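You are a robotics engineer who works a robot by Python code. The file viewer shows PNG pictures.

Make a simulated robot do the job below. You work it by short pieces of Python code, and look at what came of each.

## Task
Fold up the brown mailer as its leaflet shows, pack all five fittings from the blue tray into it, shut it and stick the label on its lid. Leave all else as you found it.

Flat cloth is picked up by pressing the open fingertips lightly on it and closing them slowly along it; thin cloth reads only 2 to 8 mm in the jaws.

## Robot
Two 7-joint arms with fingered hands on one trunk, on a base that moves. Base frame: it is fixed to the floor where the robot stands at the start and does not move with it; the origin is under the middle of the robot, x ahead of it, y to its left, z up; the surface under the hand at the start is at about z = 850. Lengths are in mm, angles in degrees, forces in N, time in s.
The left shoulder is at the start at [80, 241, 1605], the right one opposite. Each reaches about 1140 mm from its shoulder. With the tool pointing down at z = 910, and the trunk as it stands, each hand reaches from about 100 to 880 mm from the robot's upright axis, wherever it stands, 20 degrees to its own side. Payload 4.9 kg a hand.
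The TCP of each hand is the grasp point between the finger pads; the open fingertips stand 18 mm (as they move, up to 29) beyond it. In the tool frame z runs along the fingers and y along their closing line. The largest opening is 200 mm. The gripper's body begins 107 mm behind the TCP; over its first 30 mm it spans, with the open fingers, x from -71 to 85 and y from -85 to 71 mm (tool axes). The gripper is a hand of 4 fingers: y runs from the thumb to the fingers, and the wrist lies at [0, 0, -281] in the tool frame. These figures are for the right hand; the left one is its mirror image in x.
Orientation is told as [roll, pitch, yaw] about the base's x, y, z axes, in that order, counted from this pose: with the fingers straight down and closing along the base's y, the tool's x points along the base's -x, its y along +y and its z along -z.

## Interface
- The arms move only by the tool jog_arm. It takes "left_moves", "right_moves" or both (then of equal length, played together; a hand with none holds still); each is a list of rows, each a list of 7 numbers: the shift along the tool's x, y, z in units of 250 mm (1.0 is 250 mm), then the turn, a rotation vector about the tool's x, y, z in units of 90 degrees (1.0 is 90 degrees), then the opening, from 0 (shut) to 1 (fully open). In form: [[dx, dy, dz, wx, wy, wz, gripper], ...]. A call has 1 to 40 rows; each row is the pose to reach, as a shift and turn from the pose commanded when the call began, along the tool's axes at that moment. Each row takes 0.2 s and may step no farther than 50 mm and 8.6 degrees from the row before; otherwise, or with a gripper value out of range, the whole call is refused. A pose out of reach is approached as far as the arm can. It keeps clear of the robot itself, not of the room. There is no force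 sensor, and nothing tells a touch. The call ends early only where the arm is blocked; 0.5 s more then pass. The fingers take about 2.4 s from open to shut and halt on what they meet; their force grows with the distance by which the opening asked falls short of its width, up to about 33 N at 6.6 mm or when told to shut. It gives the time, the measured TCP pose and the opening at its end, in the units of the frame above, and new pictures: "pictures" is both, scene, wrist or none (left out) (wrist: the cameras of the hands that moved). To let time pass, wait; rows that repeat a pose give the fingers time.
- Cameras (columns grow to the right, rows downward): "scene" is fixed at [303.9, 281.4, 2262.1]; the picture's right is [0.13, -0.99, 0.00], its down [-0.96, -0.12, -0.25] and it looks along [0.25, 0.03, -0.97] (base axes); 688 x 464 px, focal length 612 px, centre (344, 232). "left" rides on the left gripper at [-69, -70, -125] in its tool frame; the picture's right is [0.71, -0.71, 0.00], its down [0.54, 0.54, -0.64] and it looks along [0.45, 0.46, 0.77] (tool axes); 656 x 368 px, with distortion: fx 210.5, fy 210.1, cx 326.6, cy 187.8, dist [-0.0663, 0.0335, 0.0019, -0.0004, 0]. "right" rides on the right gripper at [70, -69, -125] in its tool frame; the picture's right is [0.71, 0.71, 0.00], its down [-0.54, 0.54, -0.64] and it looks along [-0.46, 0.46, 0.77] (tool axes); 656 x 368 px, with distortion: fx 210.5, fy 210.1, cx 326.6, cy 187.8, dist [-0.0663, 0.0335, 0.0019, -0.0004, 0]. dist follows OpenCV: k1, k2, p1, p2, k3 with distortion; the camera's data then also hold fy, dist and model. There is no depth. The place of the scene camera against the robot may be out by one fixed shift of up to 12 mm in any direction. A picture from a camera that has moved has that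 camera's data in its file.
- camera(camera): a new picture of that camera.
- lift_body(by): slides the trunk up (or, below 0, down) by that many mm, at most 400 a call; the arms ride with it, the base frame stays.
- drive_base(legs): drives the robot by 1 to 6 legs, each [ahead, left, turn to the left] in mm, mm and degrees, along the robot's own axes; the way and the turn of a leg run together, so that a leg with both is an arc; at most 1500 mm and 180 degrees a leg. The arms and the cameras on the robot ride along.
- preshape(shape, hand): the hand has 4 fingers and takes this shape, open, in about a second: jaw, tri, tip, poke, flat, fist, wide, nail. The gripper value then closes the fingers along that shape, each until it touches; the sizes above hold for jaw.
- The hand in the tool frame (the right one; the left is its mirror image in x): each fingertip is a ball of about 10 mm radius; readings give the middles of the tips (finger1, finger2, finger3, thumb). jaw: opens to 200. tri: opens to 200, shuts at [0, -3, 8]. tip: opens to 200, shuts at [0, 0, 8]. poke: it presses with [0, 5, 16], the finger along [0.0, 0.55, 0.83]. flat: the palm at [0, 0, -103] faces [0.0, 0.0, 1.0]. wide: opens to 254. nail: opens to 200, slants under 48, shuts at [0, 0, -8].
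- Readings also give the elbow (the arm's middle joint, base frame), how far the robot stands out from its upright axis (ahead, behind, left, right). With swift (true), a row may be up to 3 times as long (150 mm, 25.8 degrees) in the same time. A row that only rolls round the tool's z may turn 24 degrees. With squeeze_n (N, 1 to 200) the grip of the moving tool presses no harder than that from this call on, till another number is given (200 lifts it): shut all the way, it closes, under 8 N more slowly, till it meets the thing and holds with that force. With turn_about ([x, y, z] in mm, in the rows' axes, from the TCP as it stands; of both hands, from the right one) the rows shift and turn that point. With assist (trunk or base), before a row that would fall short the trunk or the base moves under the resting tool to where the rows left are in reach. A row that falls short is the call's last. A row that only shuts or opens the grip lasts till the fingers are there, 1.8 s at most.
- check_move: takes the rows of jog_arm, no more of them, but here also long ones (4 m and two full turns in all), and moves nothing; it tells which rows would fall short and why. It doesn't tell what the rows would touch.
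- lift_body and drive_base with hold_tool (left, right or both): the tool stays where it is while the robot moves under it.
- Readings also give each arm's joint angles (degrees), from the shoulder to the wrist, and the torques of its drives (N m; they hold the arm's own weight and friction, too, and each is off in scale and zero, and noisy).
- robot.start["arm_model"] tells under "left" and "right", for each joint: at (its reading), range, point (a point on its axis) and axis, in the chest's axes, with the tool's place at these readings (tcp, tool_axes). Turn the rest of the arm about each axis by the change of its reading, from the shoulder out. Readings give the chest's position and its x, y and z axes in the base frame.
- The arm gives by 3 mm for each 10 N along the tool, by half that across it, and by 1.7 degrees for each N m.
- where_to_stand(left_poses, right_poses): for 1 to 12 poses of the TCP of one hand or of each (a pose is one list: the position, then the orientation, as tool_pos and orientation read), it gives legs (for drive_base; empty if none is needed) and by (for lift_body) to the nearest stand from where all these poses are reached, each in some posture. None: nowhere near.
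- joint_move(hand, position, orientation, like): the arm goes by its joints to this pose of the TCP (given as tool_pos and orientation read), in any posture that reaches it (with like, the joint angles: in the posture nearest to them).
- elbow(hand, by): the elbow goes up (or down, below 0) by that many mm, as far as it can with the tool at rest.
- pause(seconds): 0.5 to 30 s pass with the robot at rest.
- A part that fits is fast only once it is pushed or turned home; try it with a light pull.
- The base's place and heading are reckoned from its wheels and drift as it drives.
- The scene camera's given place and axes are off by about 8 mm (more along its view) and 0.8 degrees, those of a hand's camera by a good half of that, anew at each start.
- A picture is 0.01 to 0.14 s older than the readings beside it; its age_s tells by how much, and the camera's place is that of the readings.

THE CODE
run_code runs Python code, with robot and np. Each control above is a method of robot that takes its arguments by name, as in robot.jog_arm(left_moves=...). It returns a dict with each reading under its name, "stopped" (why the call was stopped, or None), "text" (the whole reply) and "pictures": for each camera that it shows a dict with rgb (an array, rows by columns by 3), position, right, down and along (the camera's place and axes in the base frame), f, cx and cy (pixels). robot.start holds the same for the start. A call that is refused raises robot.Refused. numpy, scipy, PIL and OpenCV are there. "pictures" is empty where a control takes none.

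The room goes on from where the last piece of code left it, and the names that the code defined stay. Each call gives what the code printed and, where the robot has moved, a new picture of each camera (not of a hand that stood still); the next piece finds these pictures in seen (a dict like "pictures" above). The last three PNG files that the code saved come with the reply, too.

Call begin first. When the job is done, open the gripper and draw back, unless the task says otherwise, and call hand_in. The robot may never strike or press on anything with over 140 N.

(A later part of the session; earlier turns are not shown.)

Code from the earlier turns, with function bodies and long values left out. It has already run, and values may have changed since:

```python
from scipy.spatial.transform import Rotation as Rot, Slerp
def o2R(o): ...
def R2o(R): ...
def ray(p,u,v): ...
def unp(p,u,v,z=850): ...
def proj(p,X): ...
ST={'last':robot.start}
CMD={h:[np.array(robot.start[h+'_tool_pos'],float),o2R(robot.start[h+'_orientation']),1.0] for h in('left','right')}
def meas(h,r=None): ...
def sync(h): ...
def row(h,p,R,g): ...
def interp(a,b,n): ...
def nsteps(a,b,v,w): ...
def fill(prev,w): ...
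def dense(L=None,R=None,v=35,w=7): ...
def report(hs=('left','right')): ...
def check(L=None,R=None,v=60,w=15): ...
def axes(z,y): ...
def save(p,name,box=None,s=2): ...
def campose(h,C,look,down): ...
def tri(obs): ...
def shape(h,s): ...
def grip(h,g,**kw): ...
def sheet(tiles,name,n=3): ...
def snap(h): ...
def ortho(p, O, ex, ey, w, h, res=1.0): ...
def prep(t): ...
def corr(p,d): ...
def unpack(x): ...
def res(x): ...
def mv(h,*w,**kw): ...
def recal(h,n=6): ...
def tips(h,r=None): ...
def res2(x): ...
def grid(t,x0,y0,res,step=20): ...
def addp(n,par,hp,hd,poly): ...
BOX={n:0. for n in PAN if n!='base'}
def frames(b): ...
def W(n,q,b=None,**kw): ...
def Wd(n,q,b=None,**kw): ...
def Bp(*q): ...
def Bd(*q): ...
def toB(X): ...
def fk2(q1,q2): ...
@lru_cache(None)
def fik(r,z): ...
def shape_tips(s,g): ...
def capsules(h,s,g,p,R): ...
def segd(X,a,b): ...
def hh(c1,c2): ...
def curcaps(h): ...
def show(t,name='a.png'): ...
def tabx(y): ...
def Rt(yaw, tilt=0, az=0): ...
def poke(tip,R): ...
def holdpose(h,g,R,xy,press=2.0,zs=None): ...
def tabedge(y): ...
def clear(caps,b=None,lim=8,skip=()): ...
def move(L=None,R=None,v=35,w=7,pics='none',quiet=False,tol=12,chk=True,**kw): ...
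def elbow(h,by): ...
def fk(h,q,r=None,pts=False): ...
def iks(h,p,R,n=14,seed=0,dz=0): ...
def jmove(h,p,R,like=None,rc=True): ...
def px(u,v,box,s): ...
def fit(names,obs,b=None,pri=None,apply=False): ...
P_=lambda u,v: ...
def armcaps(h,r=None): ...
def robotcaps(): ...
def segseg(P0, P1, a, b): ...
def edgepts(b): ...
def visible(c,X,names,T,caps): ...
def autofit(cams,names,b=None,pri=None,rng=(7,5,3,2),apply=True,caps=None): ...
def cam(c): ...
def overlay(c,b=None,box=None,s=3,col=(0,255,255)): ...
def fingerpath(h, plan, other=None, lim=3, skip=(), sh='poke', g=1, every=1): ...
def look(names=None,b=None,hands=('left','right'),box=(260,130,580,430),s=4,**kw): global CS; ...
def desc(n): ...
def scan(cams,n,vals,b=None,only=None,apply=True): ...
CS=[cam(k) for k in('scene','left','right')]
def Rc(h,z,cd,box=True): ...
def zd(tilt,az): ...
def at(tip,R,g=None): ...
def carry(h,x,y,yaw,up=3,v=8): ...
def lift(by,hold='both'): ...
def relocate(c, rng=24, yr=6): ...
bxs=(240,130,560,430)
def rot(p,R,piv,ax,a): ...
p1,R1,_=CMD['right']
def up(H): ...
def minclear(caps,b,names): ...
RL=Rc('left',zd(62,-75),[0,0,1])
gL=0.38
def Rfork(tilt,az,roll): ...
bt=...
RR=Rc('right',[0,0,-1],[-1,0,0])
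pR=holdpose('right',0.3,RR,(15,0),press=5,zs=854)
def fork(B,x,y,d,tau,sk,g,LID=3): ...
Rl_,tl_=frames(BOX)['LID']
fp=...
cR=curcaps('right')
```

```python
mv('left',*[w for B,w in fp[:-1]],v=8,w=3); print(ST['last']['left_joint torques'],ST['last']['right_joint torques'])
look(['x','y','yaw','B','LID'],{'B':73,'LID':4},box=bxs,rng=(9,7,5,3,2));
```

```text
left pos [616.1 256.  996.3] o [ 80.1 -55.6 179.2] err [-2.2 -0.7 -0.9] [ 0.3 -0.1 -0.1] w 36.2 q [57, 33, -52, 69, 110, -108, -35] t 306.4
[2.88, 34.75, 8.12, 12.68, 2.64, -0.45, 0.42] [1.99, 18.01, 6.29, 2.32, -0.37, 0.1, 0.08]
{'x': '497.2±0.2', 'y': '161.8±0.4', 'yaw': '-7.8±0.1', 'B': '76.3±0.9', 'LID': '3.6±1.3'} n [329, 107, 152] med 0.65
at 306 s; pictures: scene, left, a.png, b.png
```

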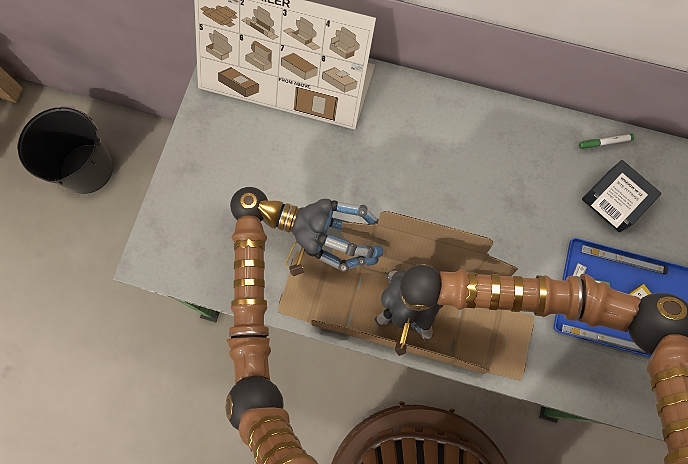

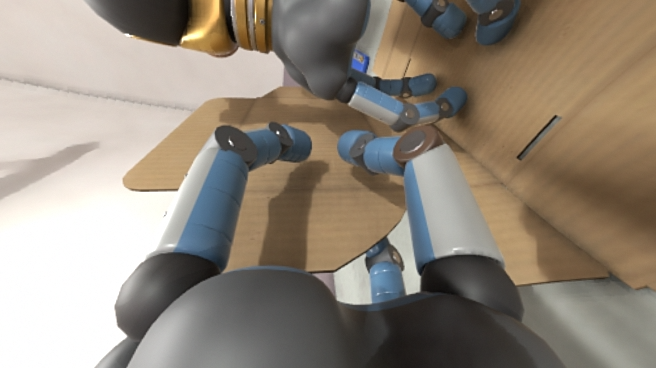

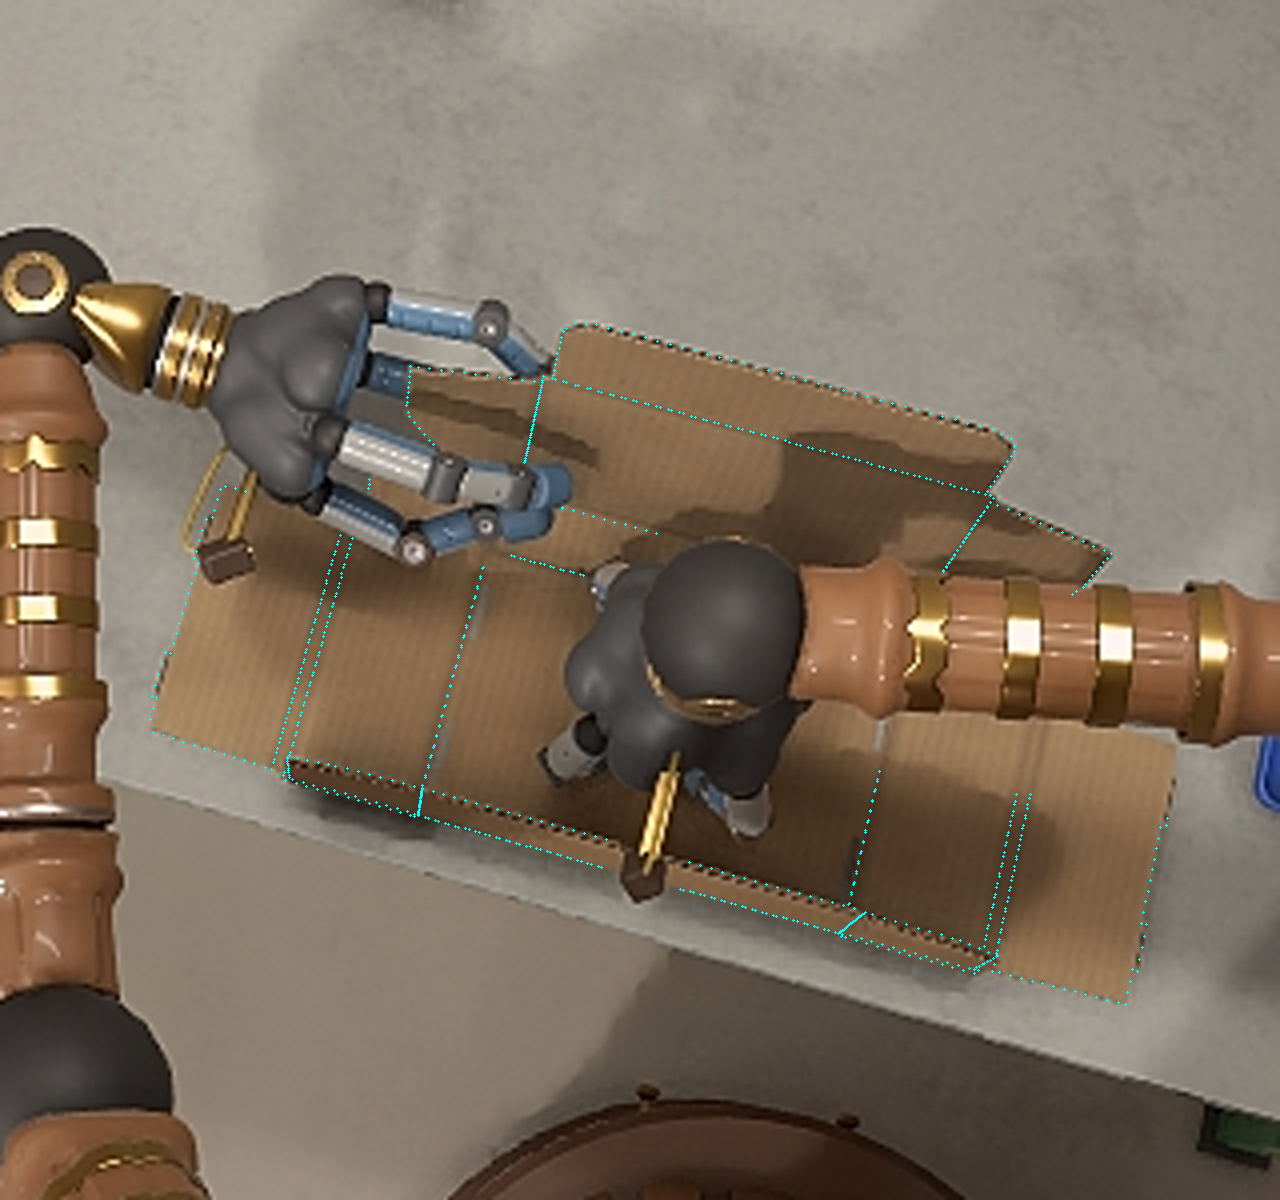

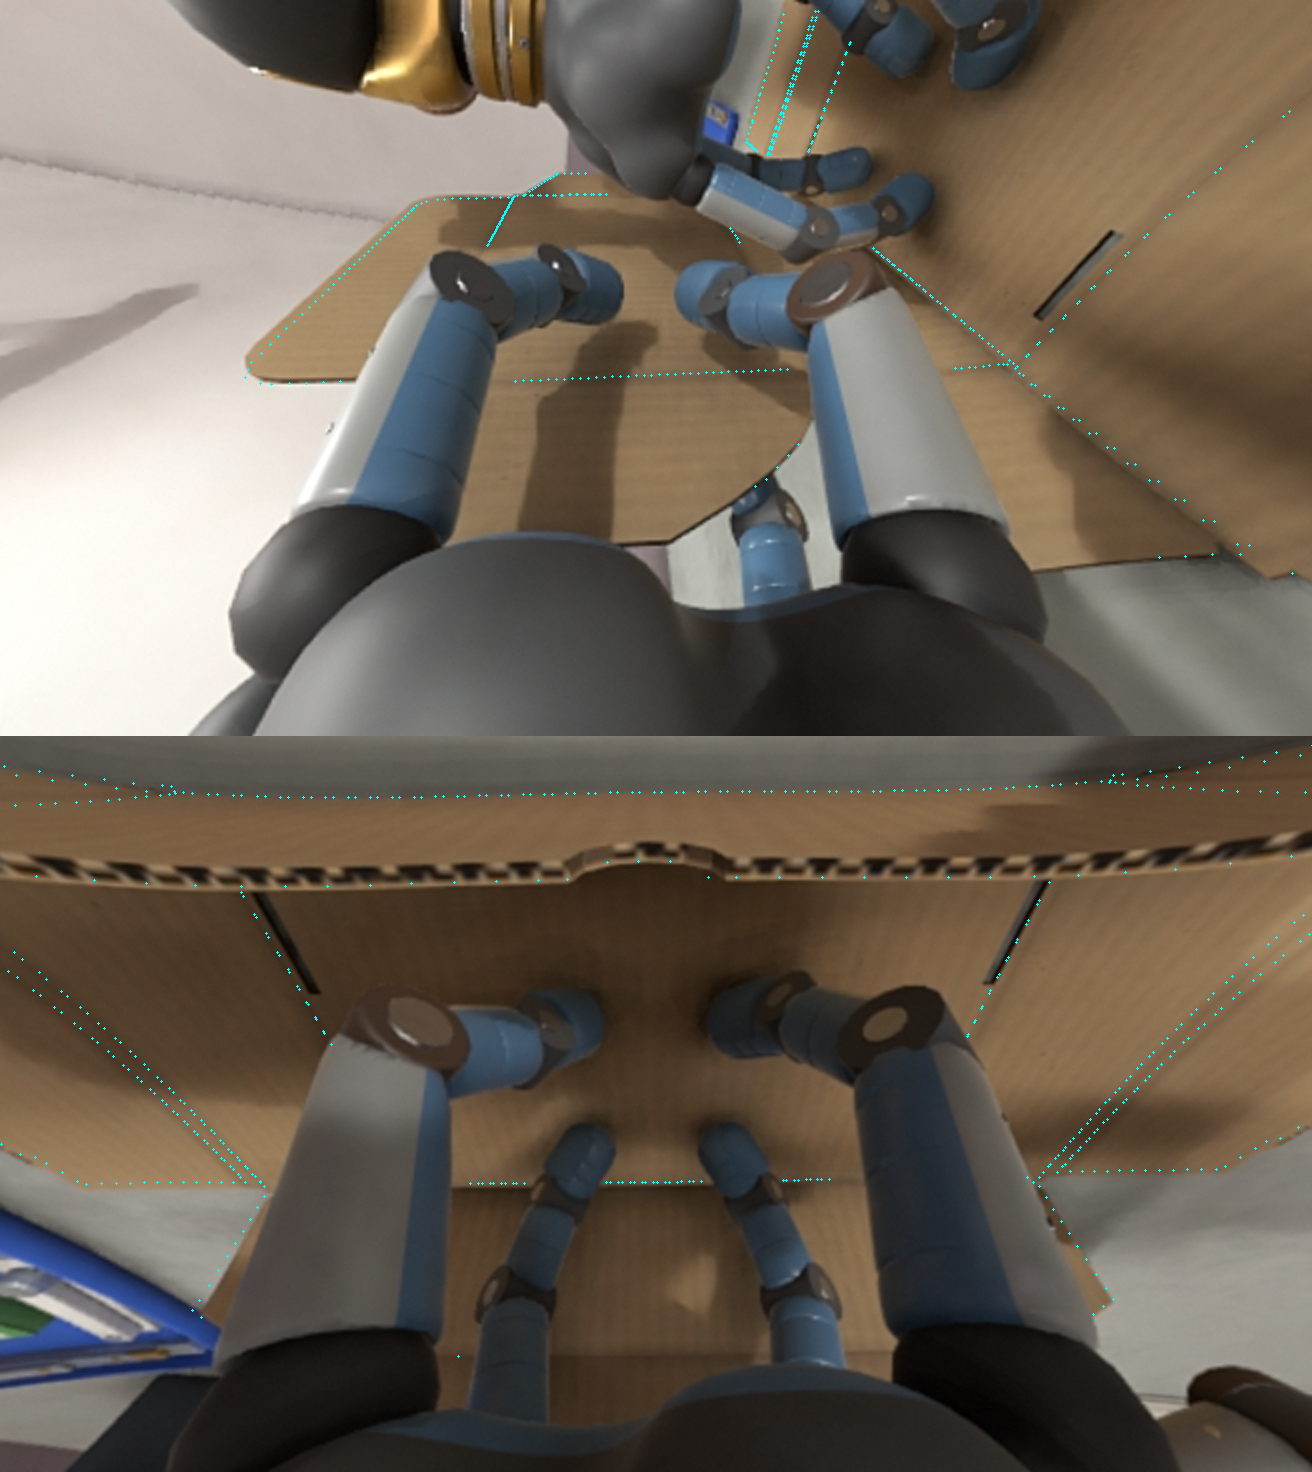

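```python
w=fork(76,228,103,0,0,-5,0.0)
mv('left',fork(76,228,103,1,0,-5,0.07),v=3)
mv('left',w,(None,None,0),squeeze_n=14); print(ST['last']['left_fingertips'])
mv('right',(CMD['right'][0]+[0,0,20],),v=5)
mv('right',(CMD['right'][0]+Bd(-15,0,80),),v=20)
RB=Rc('right',[0,0,-1],[-1,0,0]); tB=Bp(-81-12-78-6,25,13)
print(clear(capsules('right','jaw',1,*at(tB,RB)[:2])))
check(R=[at(tB+[0,0,100],RB),at(tB,RB)])
look(['x','y','yaw','B','LID'],box=bxs);
```

```text
left pos [622.1 256.  995.7] o [ 81.5 -55.6 178.1] err [-1.3 -0.6 -0.1] [-0.1 -0.1 -0.2] w 22.2 q [56, 33, -51, 68, 110, -108, -36] t 307.3
left pos [623.5 255.1 995.7] o [ 81.4 -55.4 178.2] err [-0.9 -1.4  0.1] [-0.1 -0.3 -0.2] w 23.5 q [56, 34, -53, 67, 111, -108, -36] t 308.2
[[-10.4, -1.4, 2.7], [2.4, 11.9, 2.9], [14.7, 1.0, 0.9], [-0.3, -12.1, 3.1]]
right pos [512.7 161.4 887.1] o [ -0.1   0.1 -53.2] err [1.  0.4 0.1] [ 0.   0.1 -0.1] w 60.9 q [7, 66, -100, 96, 65, -84, 56] t 309.5
right pos [498.4 162.3 967.1] o [  0.    0.  -53.2] err [ 1.6 -0.8  0.1] [ 0.   0.  -0.1] w 60.9 q [8, 70, -95, 103, 69, -90, 60] t 310.9
{'f2tip/table': 4.5, 'f3tip/table': 4.5}
every row is in reach
right fingertips at the last pose, as now bent (base frame): [[302.0, 241.0, 865.0], [358.0, 234.0, 864.0], [350.0, 178.0, 865.0], [294.0, 185.0, 865.0]]
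{'x': '489.7±0.2', 'y': '158.6±0.5', 'yaw': '-6.3±0.1', 'B': '72.7±1.2', 'LID': '-0.1±1.7'} n [271, 125, 175] med 1.03
at 311 s; pictures: scene, right, left, a.png, b.png
```

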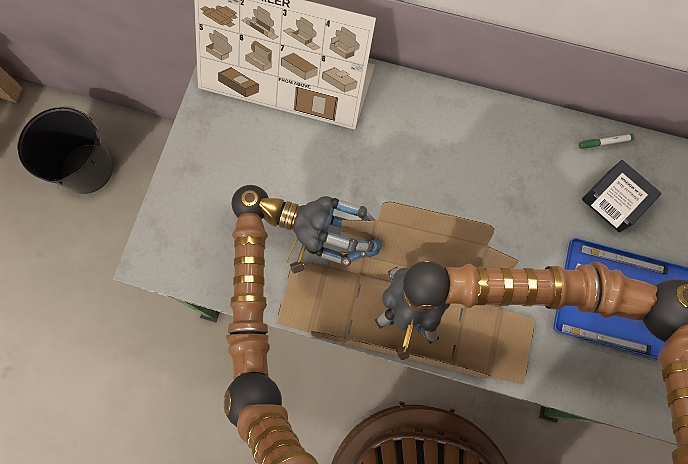

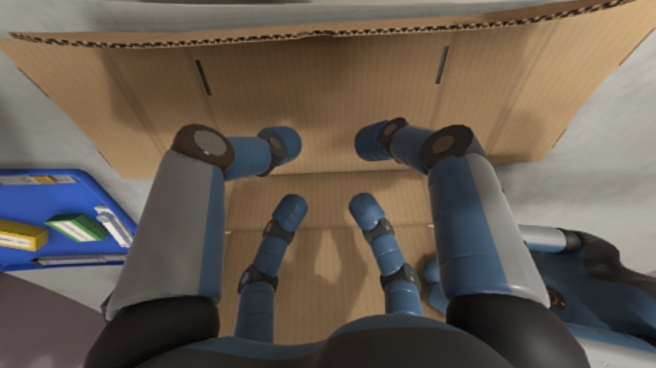

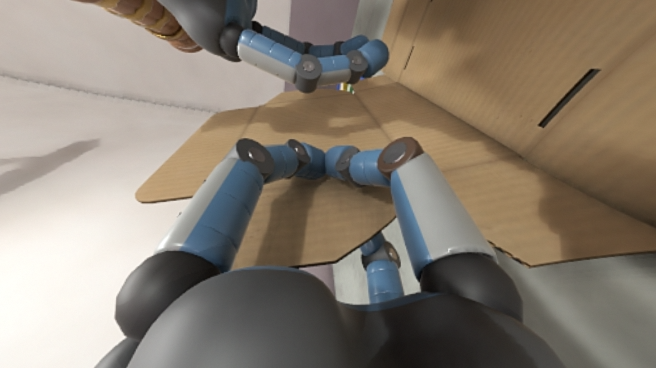

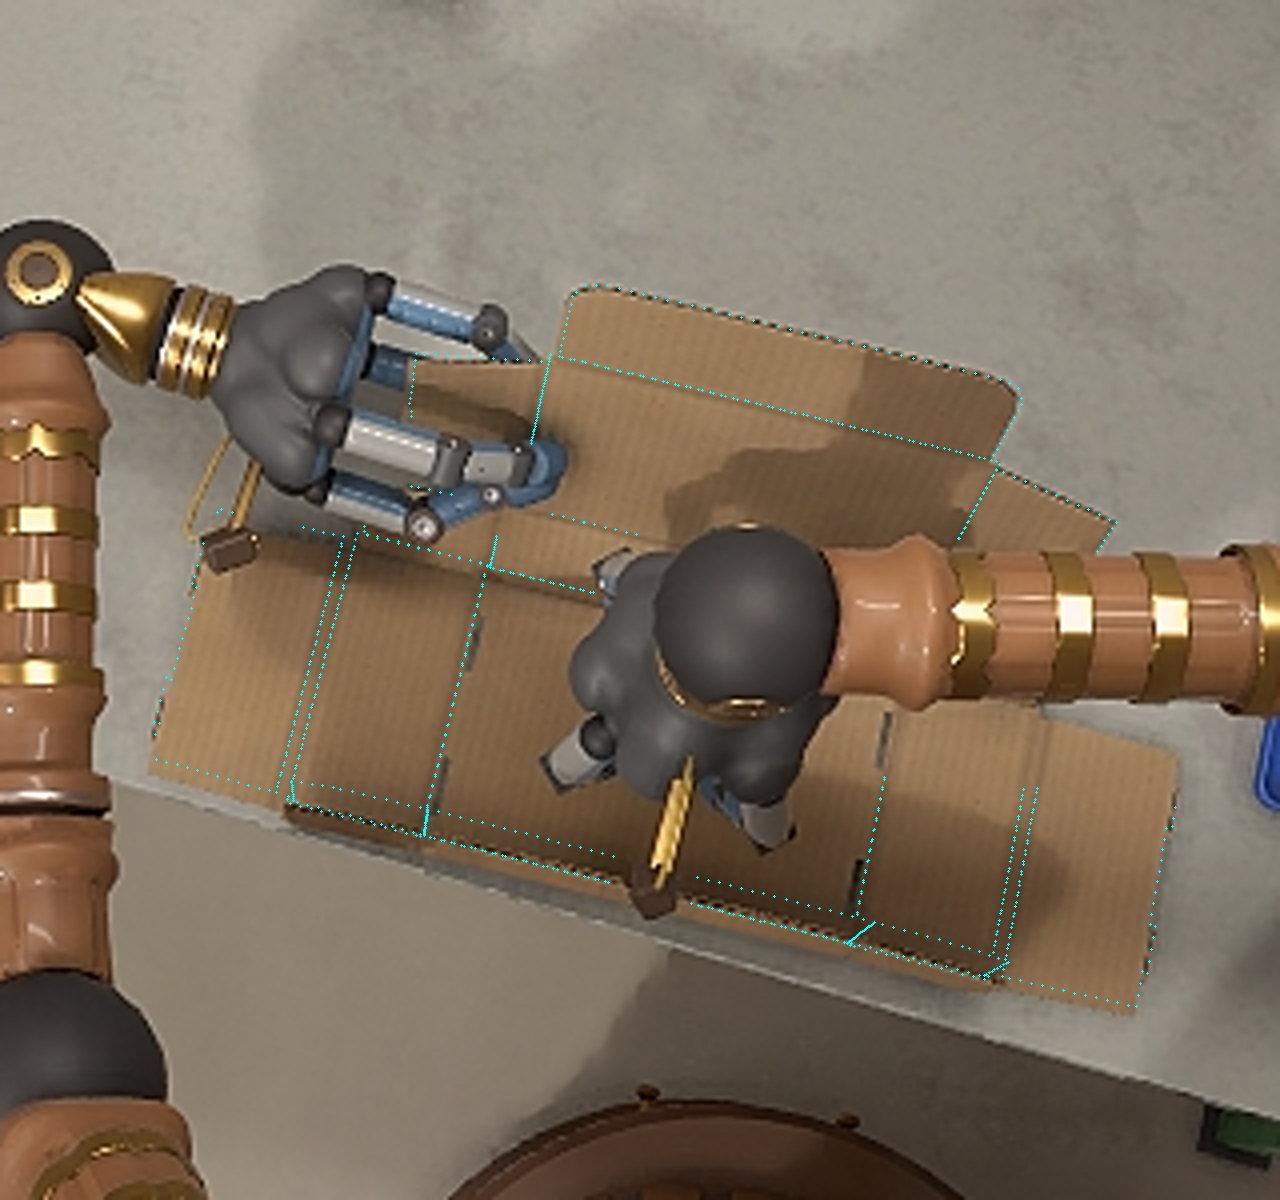

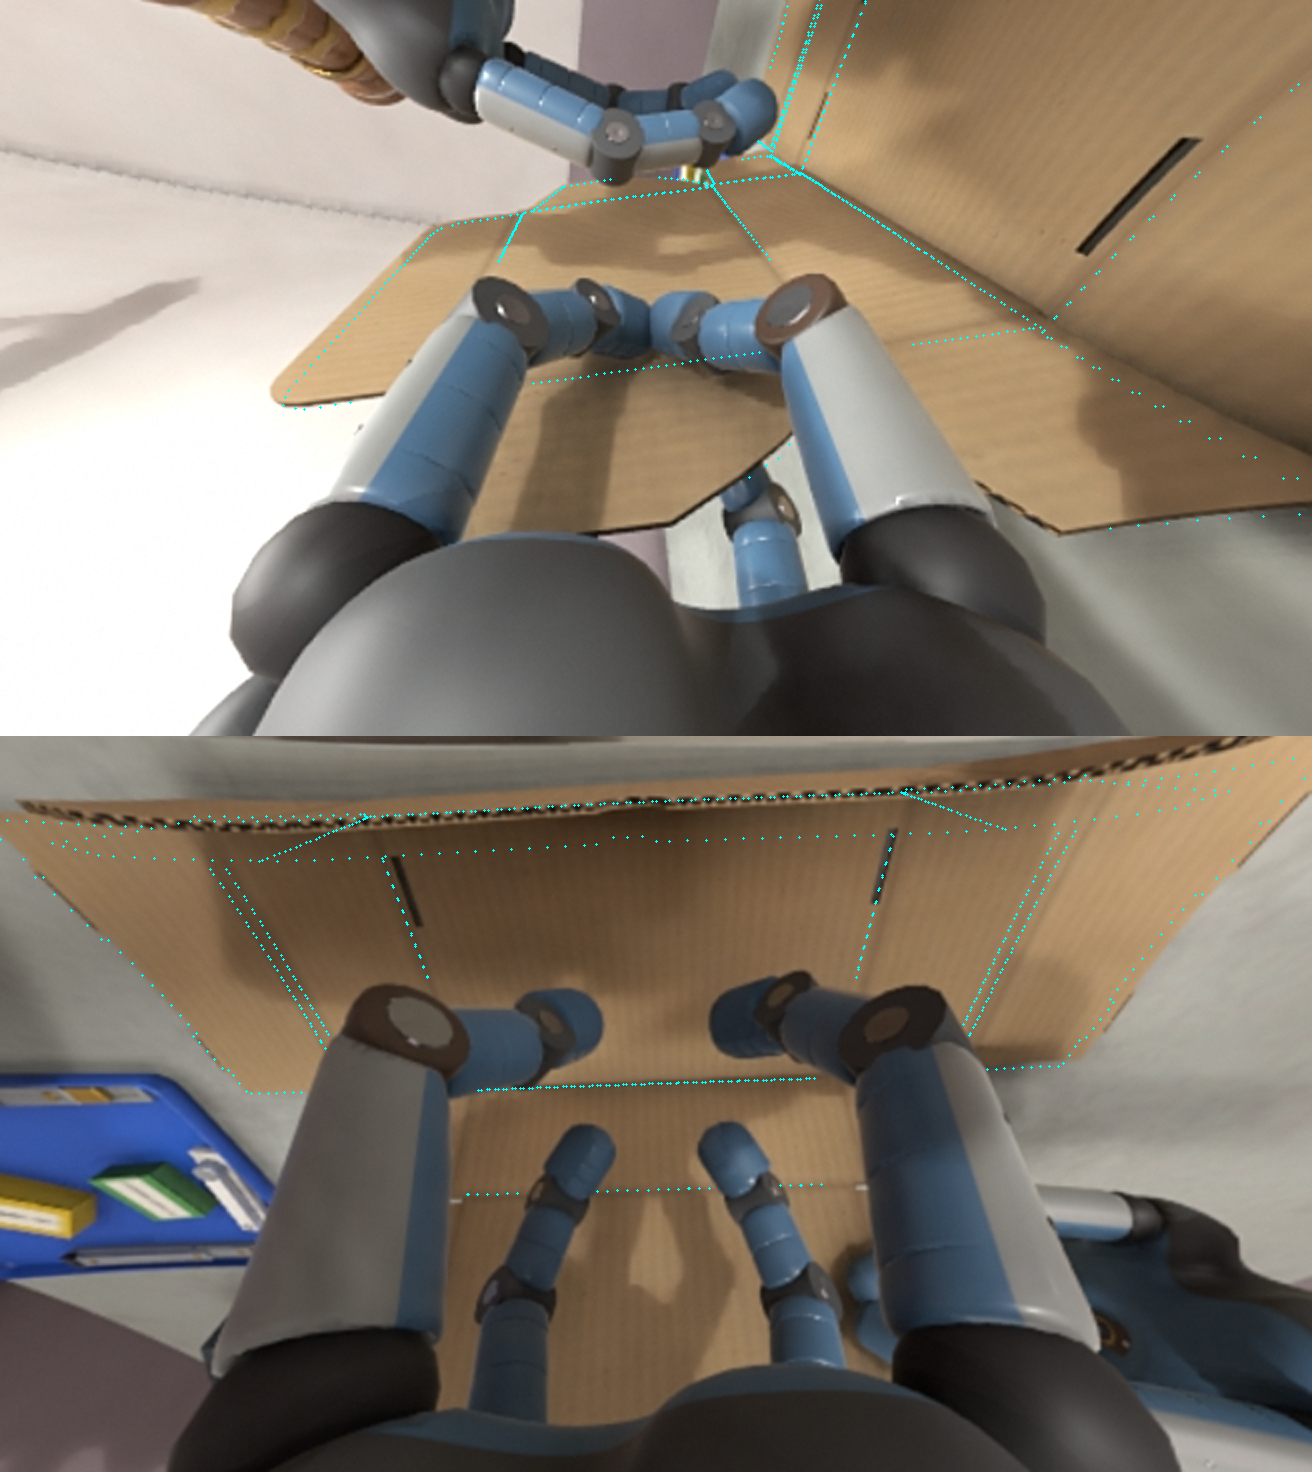

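```python
bt=autofit(CS,['x','y','z','yaw','ry','rx','B','LID','F'],{**BOX,'x':485,'ry':-2,'z':854,'B':70,'F':95},apply=False)
bt=autofit(CS,['x','y','z','yaw','ry','rx','B','LID','F'],bt,apply=False)
BOX.update(x=bt['x'],y=bt['y'],yaw=bt['yaw'],F=bt['F'],B=bt['B'])
RB=Rc('right',[0,0,-1],[-1,0,0]); tB=Bp(-81-12-78-12,25,14)
mv('right',at(Bp(-170,-10,110),RB,0.3))
mv('right',at(tB+[0,0,90],RB,1.0),(None,None,1.0))
mv('right',at(tB,RB),v=15)
show(overlay(cam('scene'),bt,box=bxs,s=4))
```

```text
{'x': '482.1±0.2', 'y': '161.1±0.4', 'z': '855.1±0.5', 'yaw': '-5.9±0.1', 'ry': '-3.4±0.5', 'rx': '0.1±0.1', 'B': '63.0±0.9', 'LID': '6.6±1.0', 'F': '96.8±0.6'} n [353, 187, 253] med 0.61
{'x': '482.1±0.2', 'y': '161.1±0.4', 'z': '855.1±0.5', 'yaw': '-5.9±0.1', 'ry': '-3.4±0.5', 'rx': '0.1±0.1', 'B': '63.1±0.9', 'LID': '6.5±1.0', 'F': '96.8±0.6'} n [352, 187, 252] med 0.63
right pos [312.2 167.7 971.4] o [  0.2   0.  -50.9] err [ 0.2 -1.   1.9] [ 0.1 -0.2  0. ] w 60.9 q [1, 66, -99, 122, 65, -95, 82] t 312.5
right pos [302.5 203.7 965.3] o [  0.1   0.  -51. ] err [-0.1 -1.1  1.8] [ 0.1 -0.1 -0.1] w 126.4 q [-4, 66, -97, 117, 65, -95, 82] t 313.5
right pos [304.  204.7 873.1] o [  0.   -0.1 -51. ] err [ 1.4 -0.1 -0.4] [-0.1 -0.1 -0.1] w 198.1 q [-3, 61, -104, 110, 58, -88, 79] t 315.1
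at 315 s; pictures: scene, right, a.png
```

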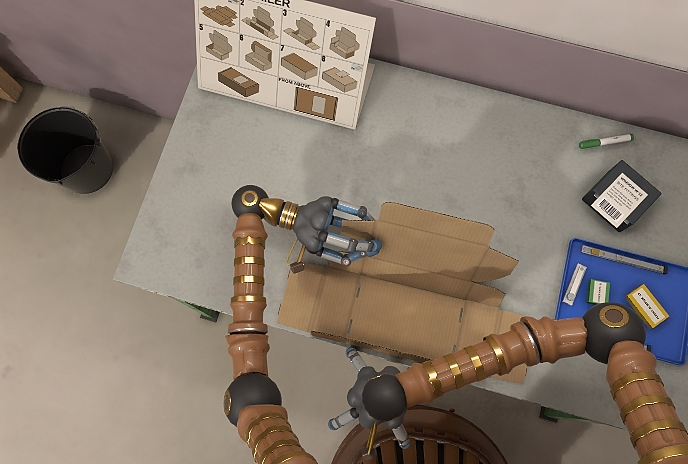

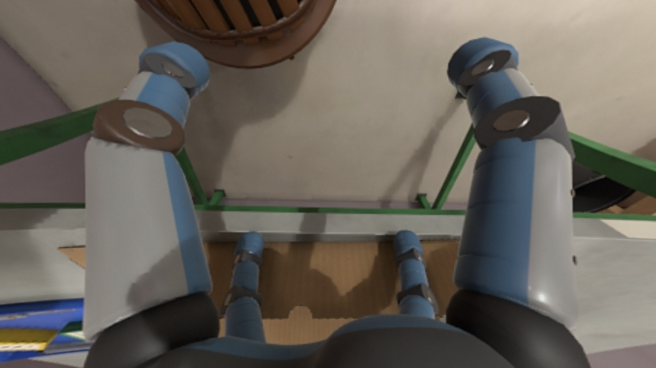

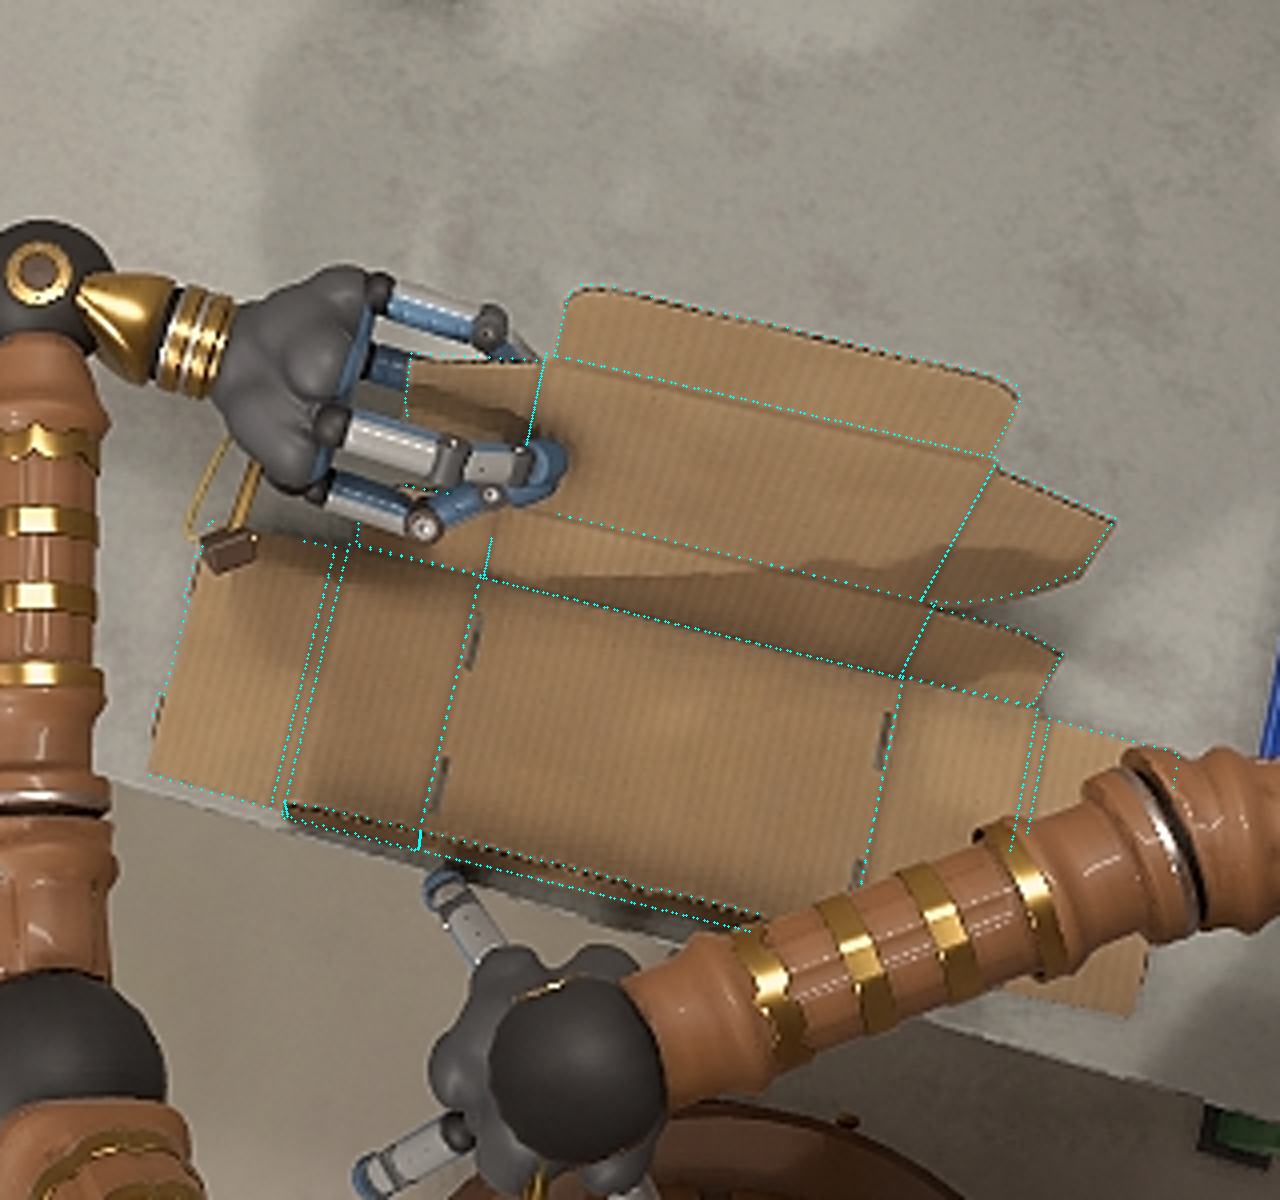

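```python
BOX.update(x=497.5,y=161.6,yaw=-7.8,B=76,LID=3)
RB=Rc('right',[0,0,-1],[-1,0,0]); tB=Bp(-81-11-78,25,11.5)
mv('right',at(tB,RB),v=4,w=1)
fp=[(B,fork(B,227,103,0,0,np.interp(B,[76,118],[-5,-22]),0,LID=2)) for B in (82,88,94,100,106,112,118)]
cR=curcaps('right')
for B,(p,R,g) in fp:
    b={**BOX,'B':B,'LID':2}; cp=capsules('left','jaw',0.06,p,R); print(B,clear(cp,b,10),hh(cp,cR),clear(cR,b,10,skip=('base','table')))
check(L=[w for B,w in fp]);
mv('left',*[w for B,w in fp[:4]],v=6,w=2.5)
bt=look(['x','y','yaw','B','LID','F','z','ry'],{'B':98,'LID':3},box=bxs,rng=(9,7,5,3,2),apply=False);
```

```text
right pos [331.2 208.7 870.8] o [ -0.2   0.  -52.5] err [-1.3 -0.7 -0.2] [-0.1  0.2  0.3] w 198.1 q [-3, 62, -104, 107, 59, -87, 77] t 317.0
82 {'f1tip/LID': 0.4, 'f2tip/LID': 0.4, 'f3tip/LID': 0.4, 'thtip/LID': 0.4, 'f1tip/WL': 7.5, 'f2tip/WL': 7.5, 'f3tip/WL': 5.3, 'thtip/WL': 5.3} (161.8, 'tha', 'f2a') {'f2b/F': 7.8, 'f2tip/F': 1.6, 'f3b/F': 7.8, 'f3tip/F': 1.6}
88 {'f1tip/LID': 0.4, 'f2tip/LID': 0.4, 'f3tip/LID': 0.4, 'thtip/LID': 0.4, 'f1tip/WL': 7.9, 'f2tip/WL': 7.9, 'f3tip/WL': 5.0, 'thtip/WL': 5.0} (151.4, 'tha', 'f2a') {'f2b/F': 7.8, 'f2tip/F': 1.6, 'f3b/F': 7.8, 'f3tip/F': 1.6}
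94 {'f1tip/LID': 0.4, 'f2tip/LID': 0.4, 'f3tip/LID': 0.4, 'thtip/LID': 0.4, 'f1tip/WL': 8.3, 'f2tip/WL': 8.3, 'f3tip/WL': 4.6, 'thtip/WL': 4.6} (140.7, 'tha', 'f2a') {'f2b/F': 7.8, 'f2tip/F': 1.6, 'f3b/F': 7.8, 'f3tip/F': 1.6}
100 {'f1tip/LID': 0.3, 'f2tip/LID': 0.3, 'f3tip/LID': 0.4, 'thtip/LID': 0.4, 'f1tip/WL': 8.7, 'f2tip/WL': 8.7, 'f3tip/WL': 4.4, 'thtip/WL': 4.4} (129.5, 'thb', 'f2a') {'f2b/F': 7.8, 'f2tip/F': 1.6, 'f3b/F': 7.8, 'f3tip/F': 1.6}
106 {'f1tip/LID': 0.3, 'f2tip/LID': 0.3, 'f3tip/LID': 0.4, 'thtip/LID': 0.4, 'f1tip/WL': 9.1, 'f2tip/WL': 9.1, 'f3tip/WL': 4.1, 'thtip/WL': 4.1} (115.8, 'f1a', 'palm') {'f2b/F': 7.8, 'f2tip/F': 1.6, 'f3b/F': 7.8, 'f3tip/F': 1.6}
112 {'f1tip/LID': 0.3, 'f2tip/LID': 0.3, 'f3tip/LID': 0.4, 'thtip/LID': 0.4, 'f1tip/WL': 9.5, 'f2tip/WL': 9.5, 'f3tip/WL': 3.8, 'thtip/WL': 3.8} (97.4, 'f1a', 'palm') {'f2b/F': 7.8, 'f2tip/F': 1.6, 'f3b/F': 7.8, 'f3tip/F': 1.6}
118 {'f1tip/LID': 0.3, 'f2tip/LID': 0.3, 'f3tip/LID': 0.4, 'thtip/LID': 0.4, 'f1tip/WL': 10.0, 'f2tip/WL': 10.0, 'f3tip/WL': 3.6, 'thtip/WL': 3.6} (80.1, 'f1a', 'palm') {'f2b/F': 7.8, 'f2tip/F': 1.6, 'f3b/F': 7.8, 'f3tip/F': 1.6}
every row is in reach
left fingertips at the last pose, as now bent (base frame): [[510.0, 265.0, 981.0], [525.0, 262.0, 990.0], [535.0, 269.0, 978.0], [518.0, 270.0, 969.0]]
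left pos [564.8 263.3 997.2] o [  73.2  -31.5 -175.7] err [-0.2 -0.8  0.4] [-0.1  0.   0. ] w 22.8 q [76, 30, -68, 88, 105, -103, -52] t 319.8
{'x': '498.9±0.4', 'y': '161.3±0.5', 'yaw': '-7.1±0.1', 'B': '96.0±0.6', 'LID': '5.4±0.7', 'F': '95.1±0.7', 'z': '853.1±0.4', 'ry': '-0.6±0.2'} n [298, 159, 49] med 0.36
at 320 s; pictures: scene, right, left, a.png, b.png
```

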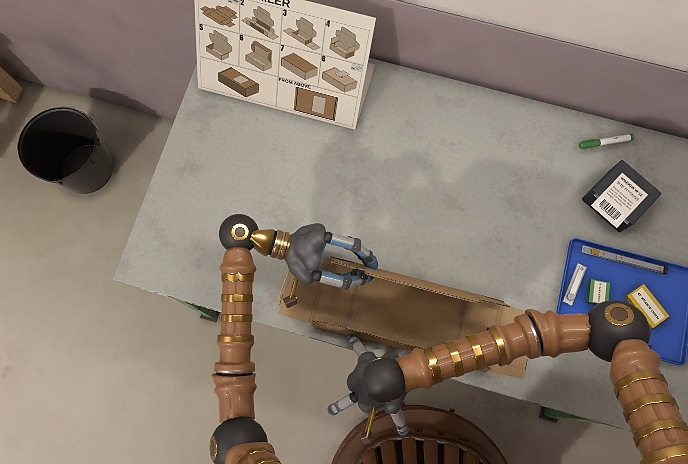

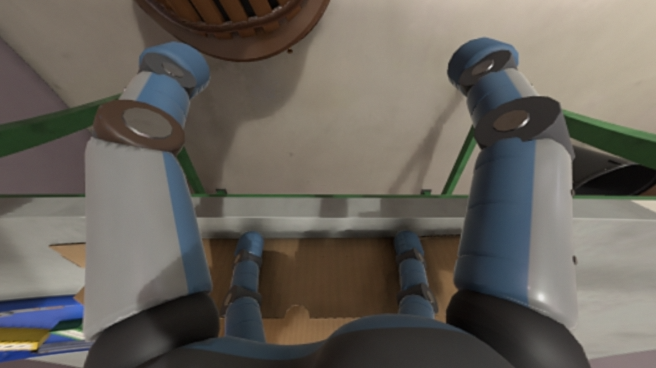

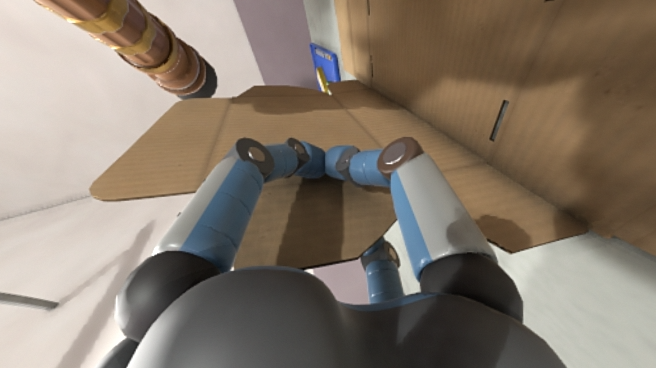

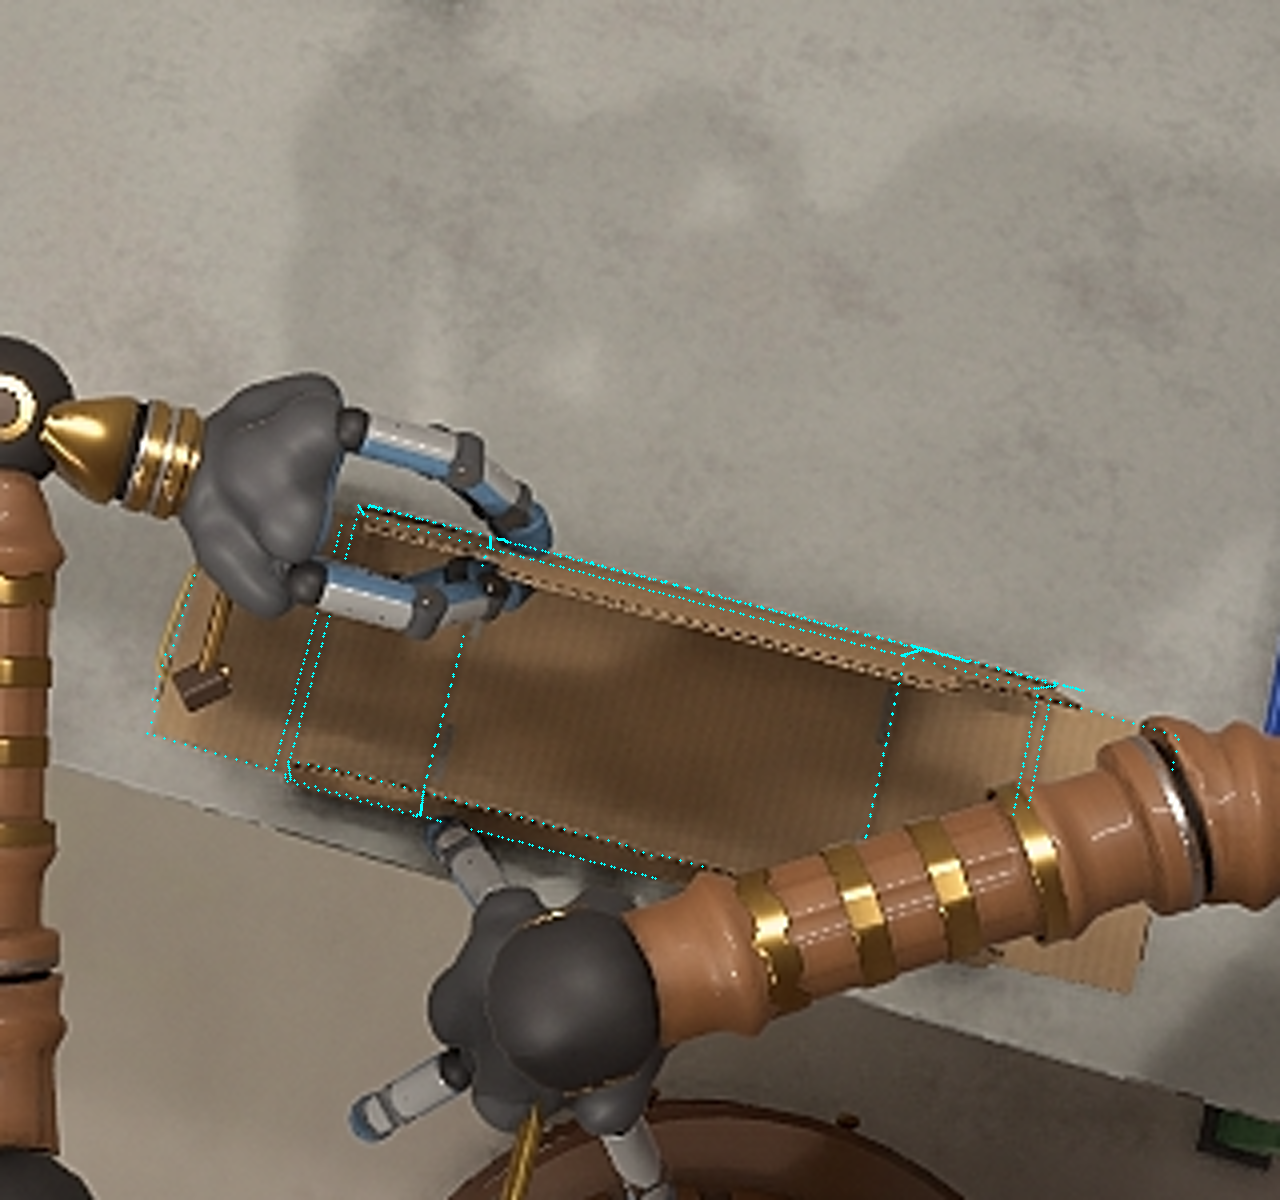

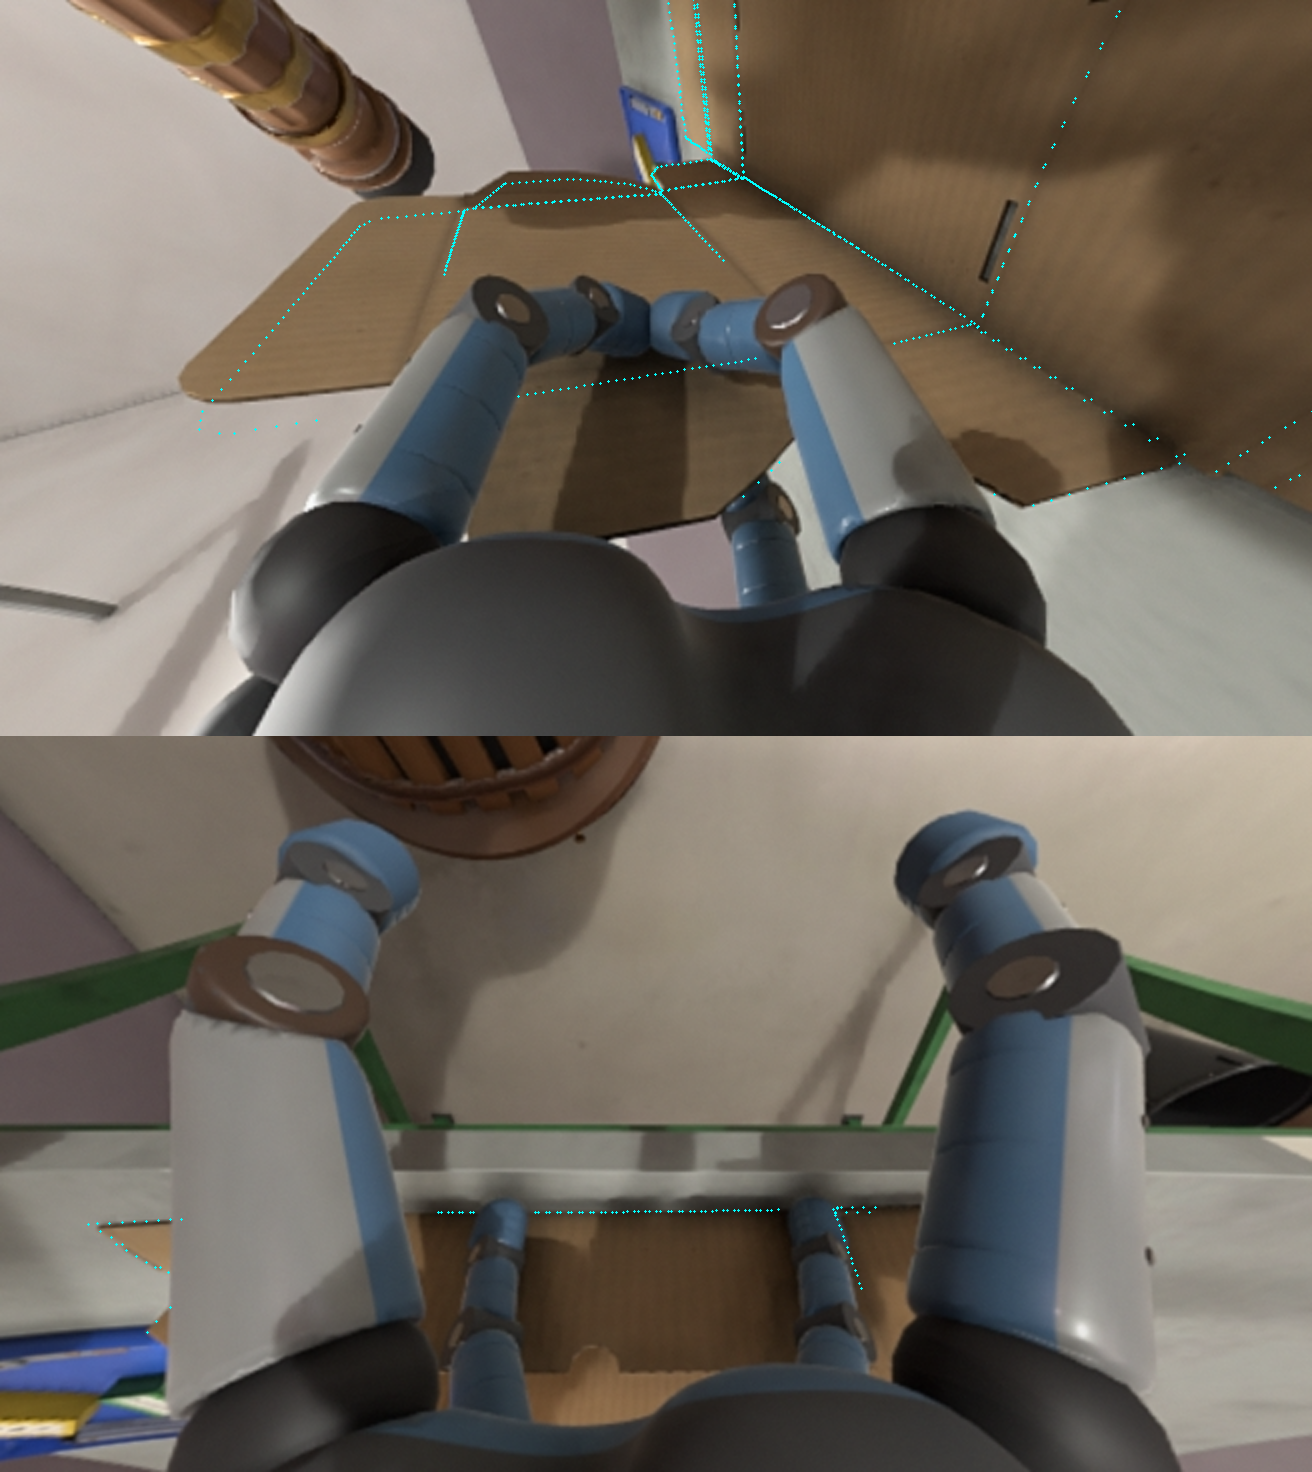

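```python
scan(CS,'LID',np.arange(0,20,1.),b=bt); bt['LID']=BOX['LID']; bt=autofit(CS,['x','y','yaw','B','LID'],bt,apply=False)
print(toB(np.array(ST['last']['right_elbow'])).round())
for B in (100,105,110,116): print(B,clear(armcaps('right')+curcaps('right'),{**BOX,'B':B,'LID':13},40,skip=('table','F','base','eFL','eFR','SL','SR')))
```

```text
LID 9.0 score 0.45 median 0.22
{'x': '498.8±0.3', 'y': '161.5±0.4', 'yaw': '-7.1±0.1', 'B': '95.4±0.5', 'LID': '10.1±0.7'} n [283, 234, 49] med 0.53
[  17. -347.  346.]
100 {'fa/TUCK': 32.9}
105 {'fa/TUCK': 18.9}
110 {'fa/TUCK': 12.1}
116 {'fa/TUCK': 17.7, 'wrist/TUCK': 39.9}
at 320 s; pictures: none, as the robot has not moved
```

```python
fp=[(B,fork(B,226,103,0,0,np.interp(B,[76,118],[-5,-22]),0,LID=2)) for B in (106,112,118,124)]
mv('left',*[w for B,w in fp],v=6,w=2.5)
bt.update(B=117,LID=13)
CS=[cam(k) for k in('scene','left')]; scan(CS,'LID',np.arange(4,26,1.),b=bt); bt['LID']=BOX['LID']
bt=look(['x','y','yaw','B','LID','F'],bt,box=bxs,rng=(9,7,5,3,2),apply=False);
```

```text
left pos [508.9 270.6 972. ] o [  72.4   -6.5 -172.3] err [ 0.1 -0.9 -0.8] [-0.1 -0.1  0.1] w 23.1 q [100, 19, -79, 101, 94, -105, -73] t 322.8
LID 13.0 score 0.39 median 0.23
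{'x': '499.7±0.4', 'y': '161.0±0.4', 'yaw': '-6.1±0.1', 'B': '121.3±0.8', 'LID': '6.8±1.1', 'F': '96.2±0.6'} n [223, 285, 49] med 0.68
at 323 s; pictures: scene, left, a.png, b.png
```

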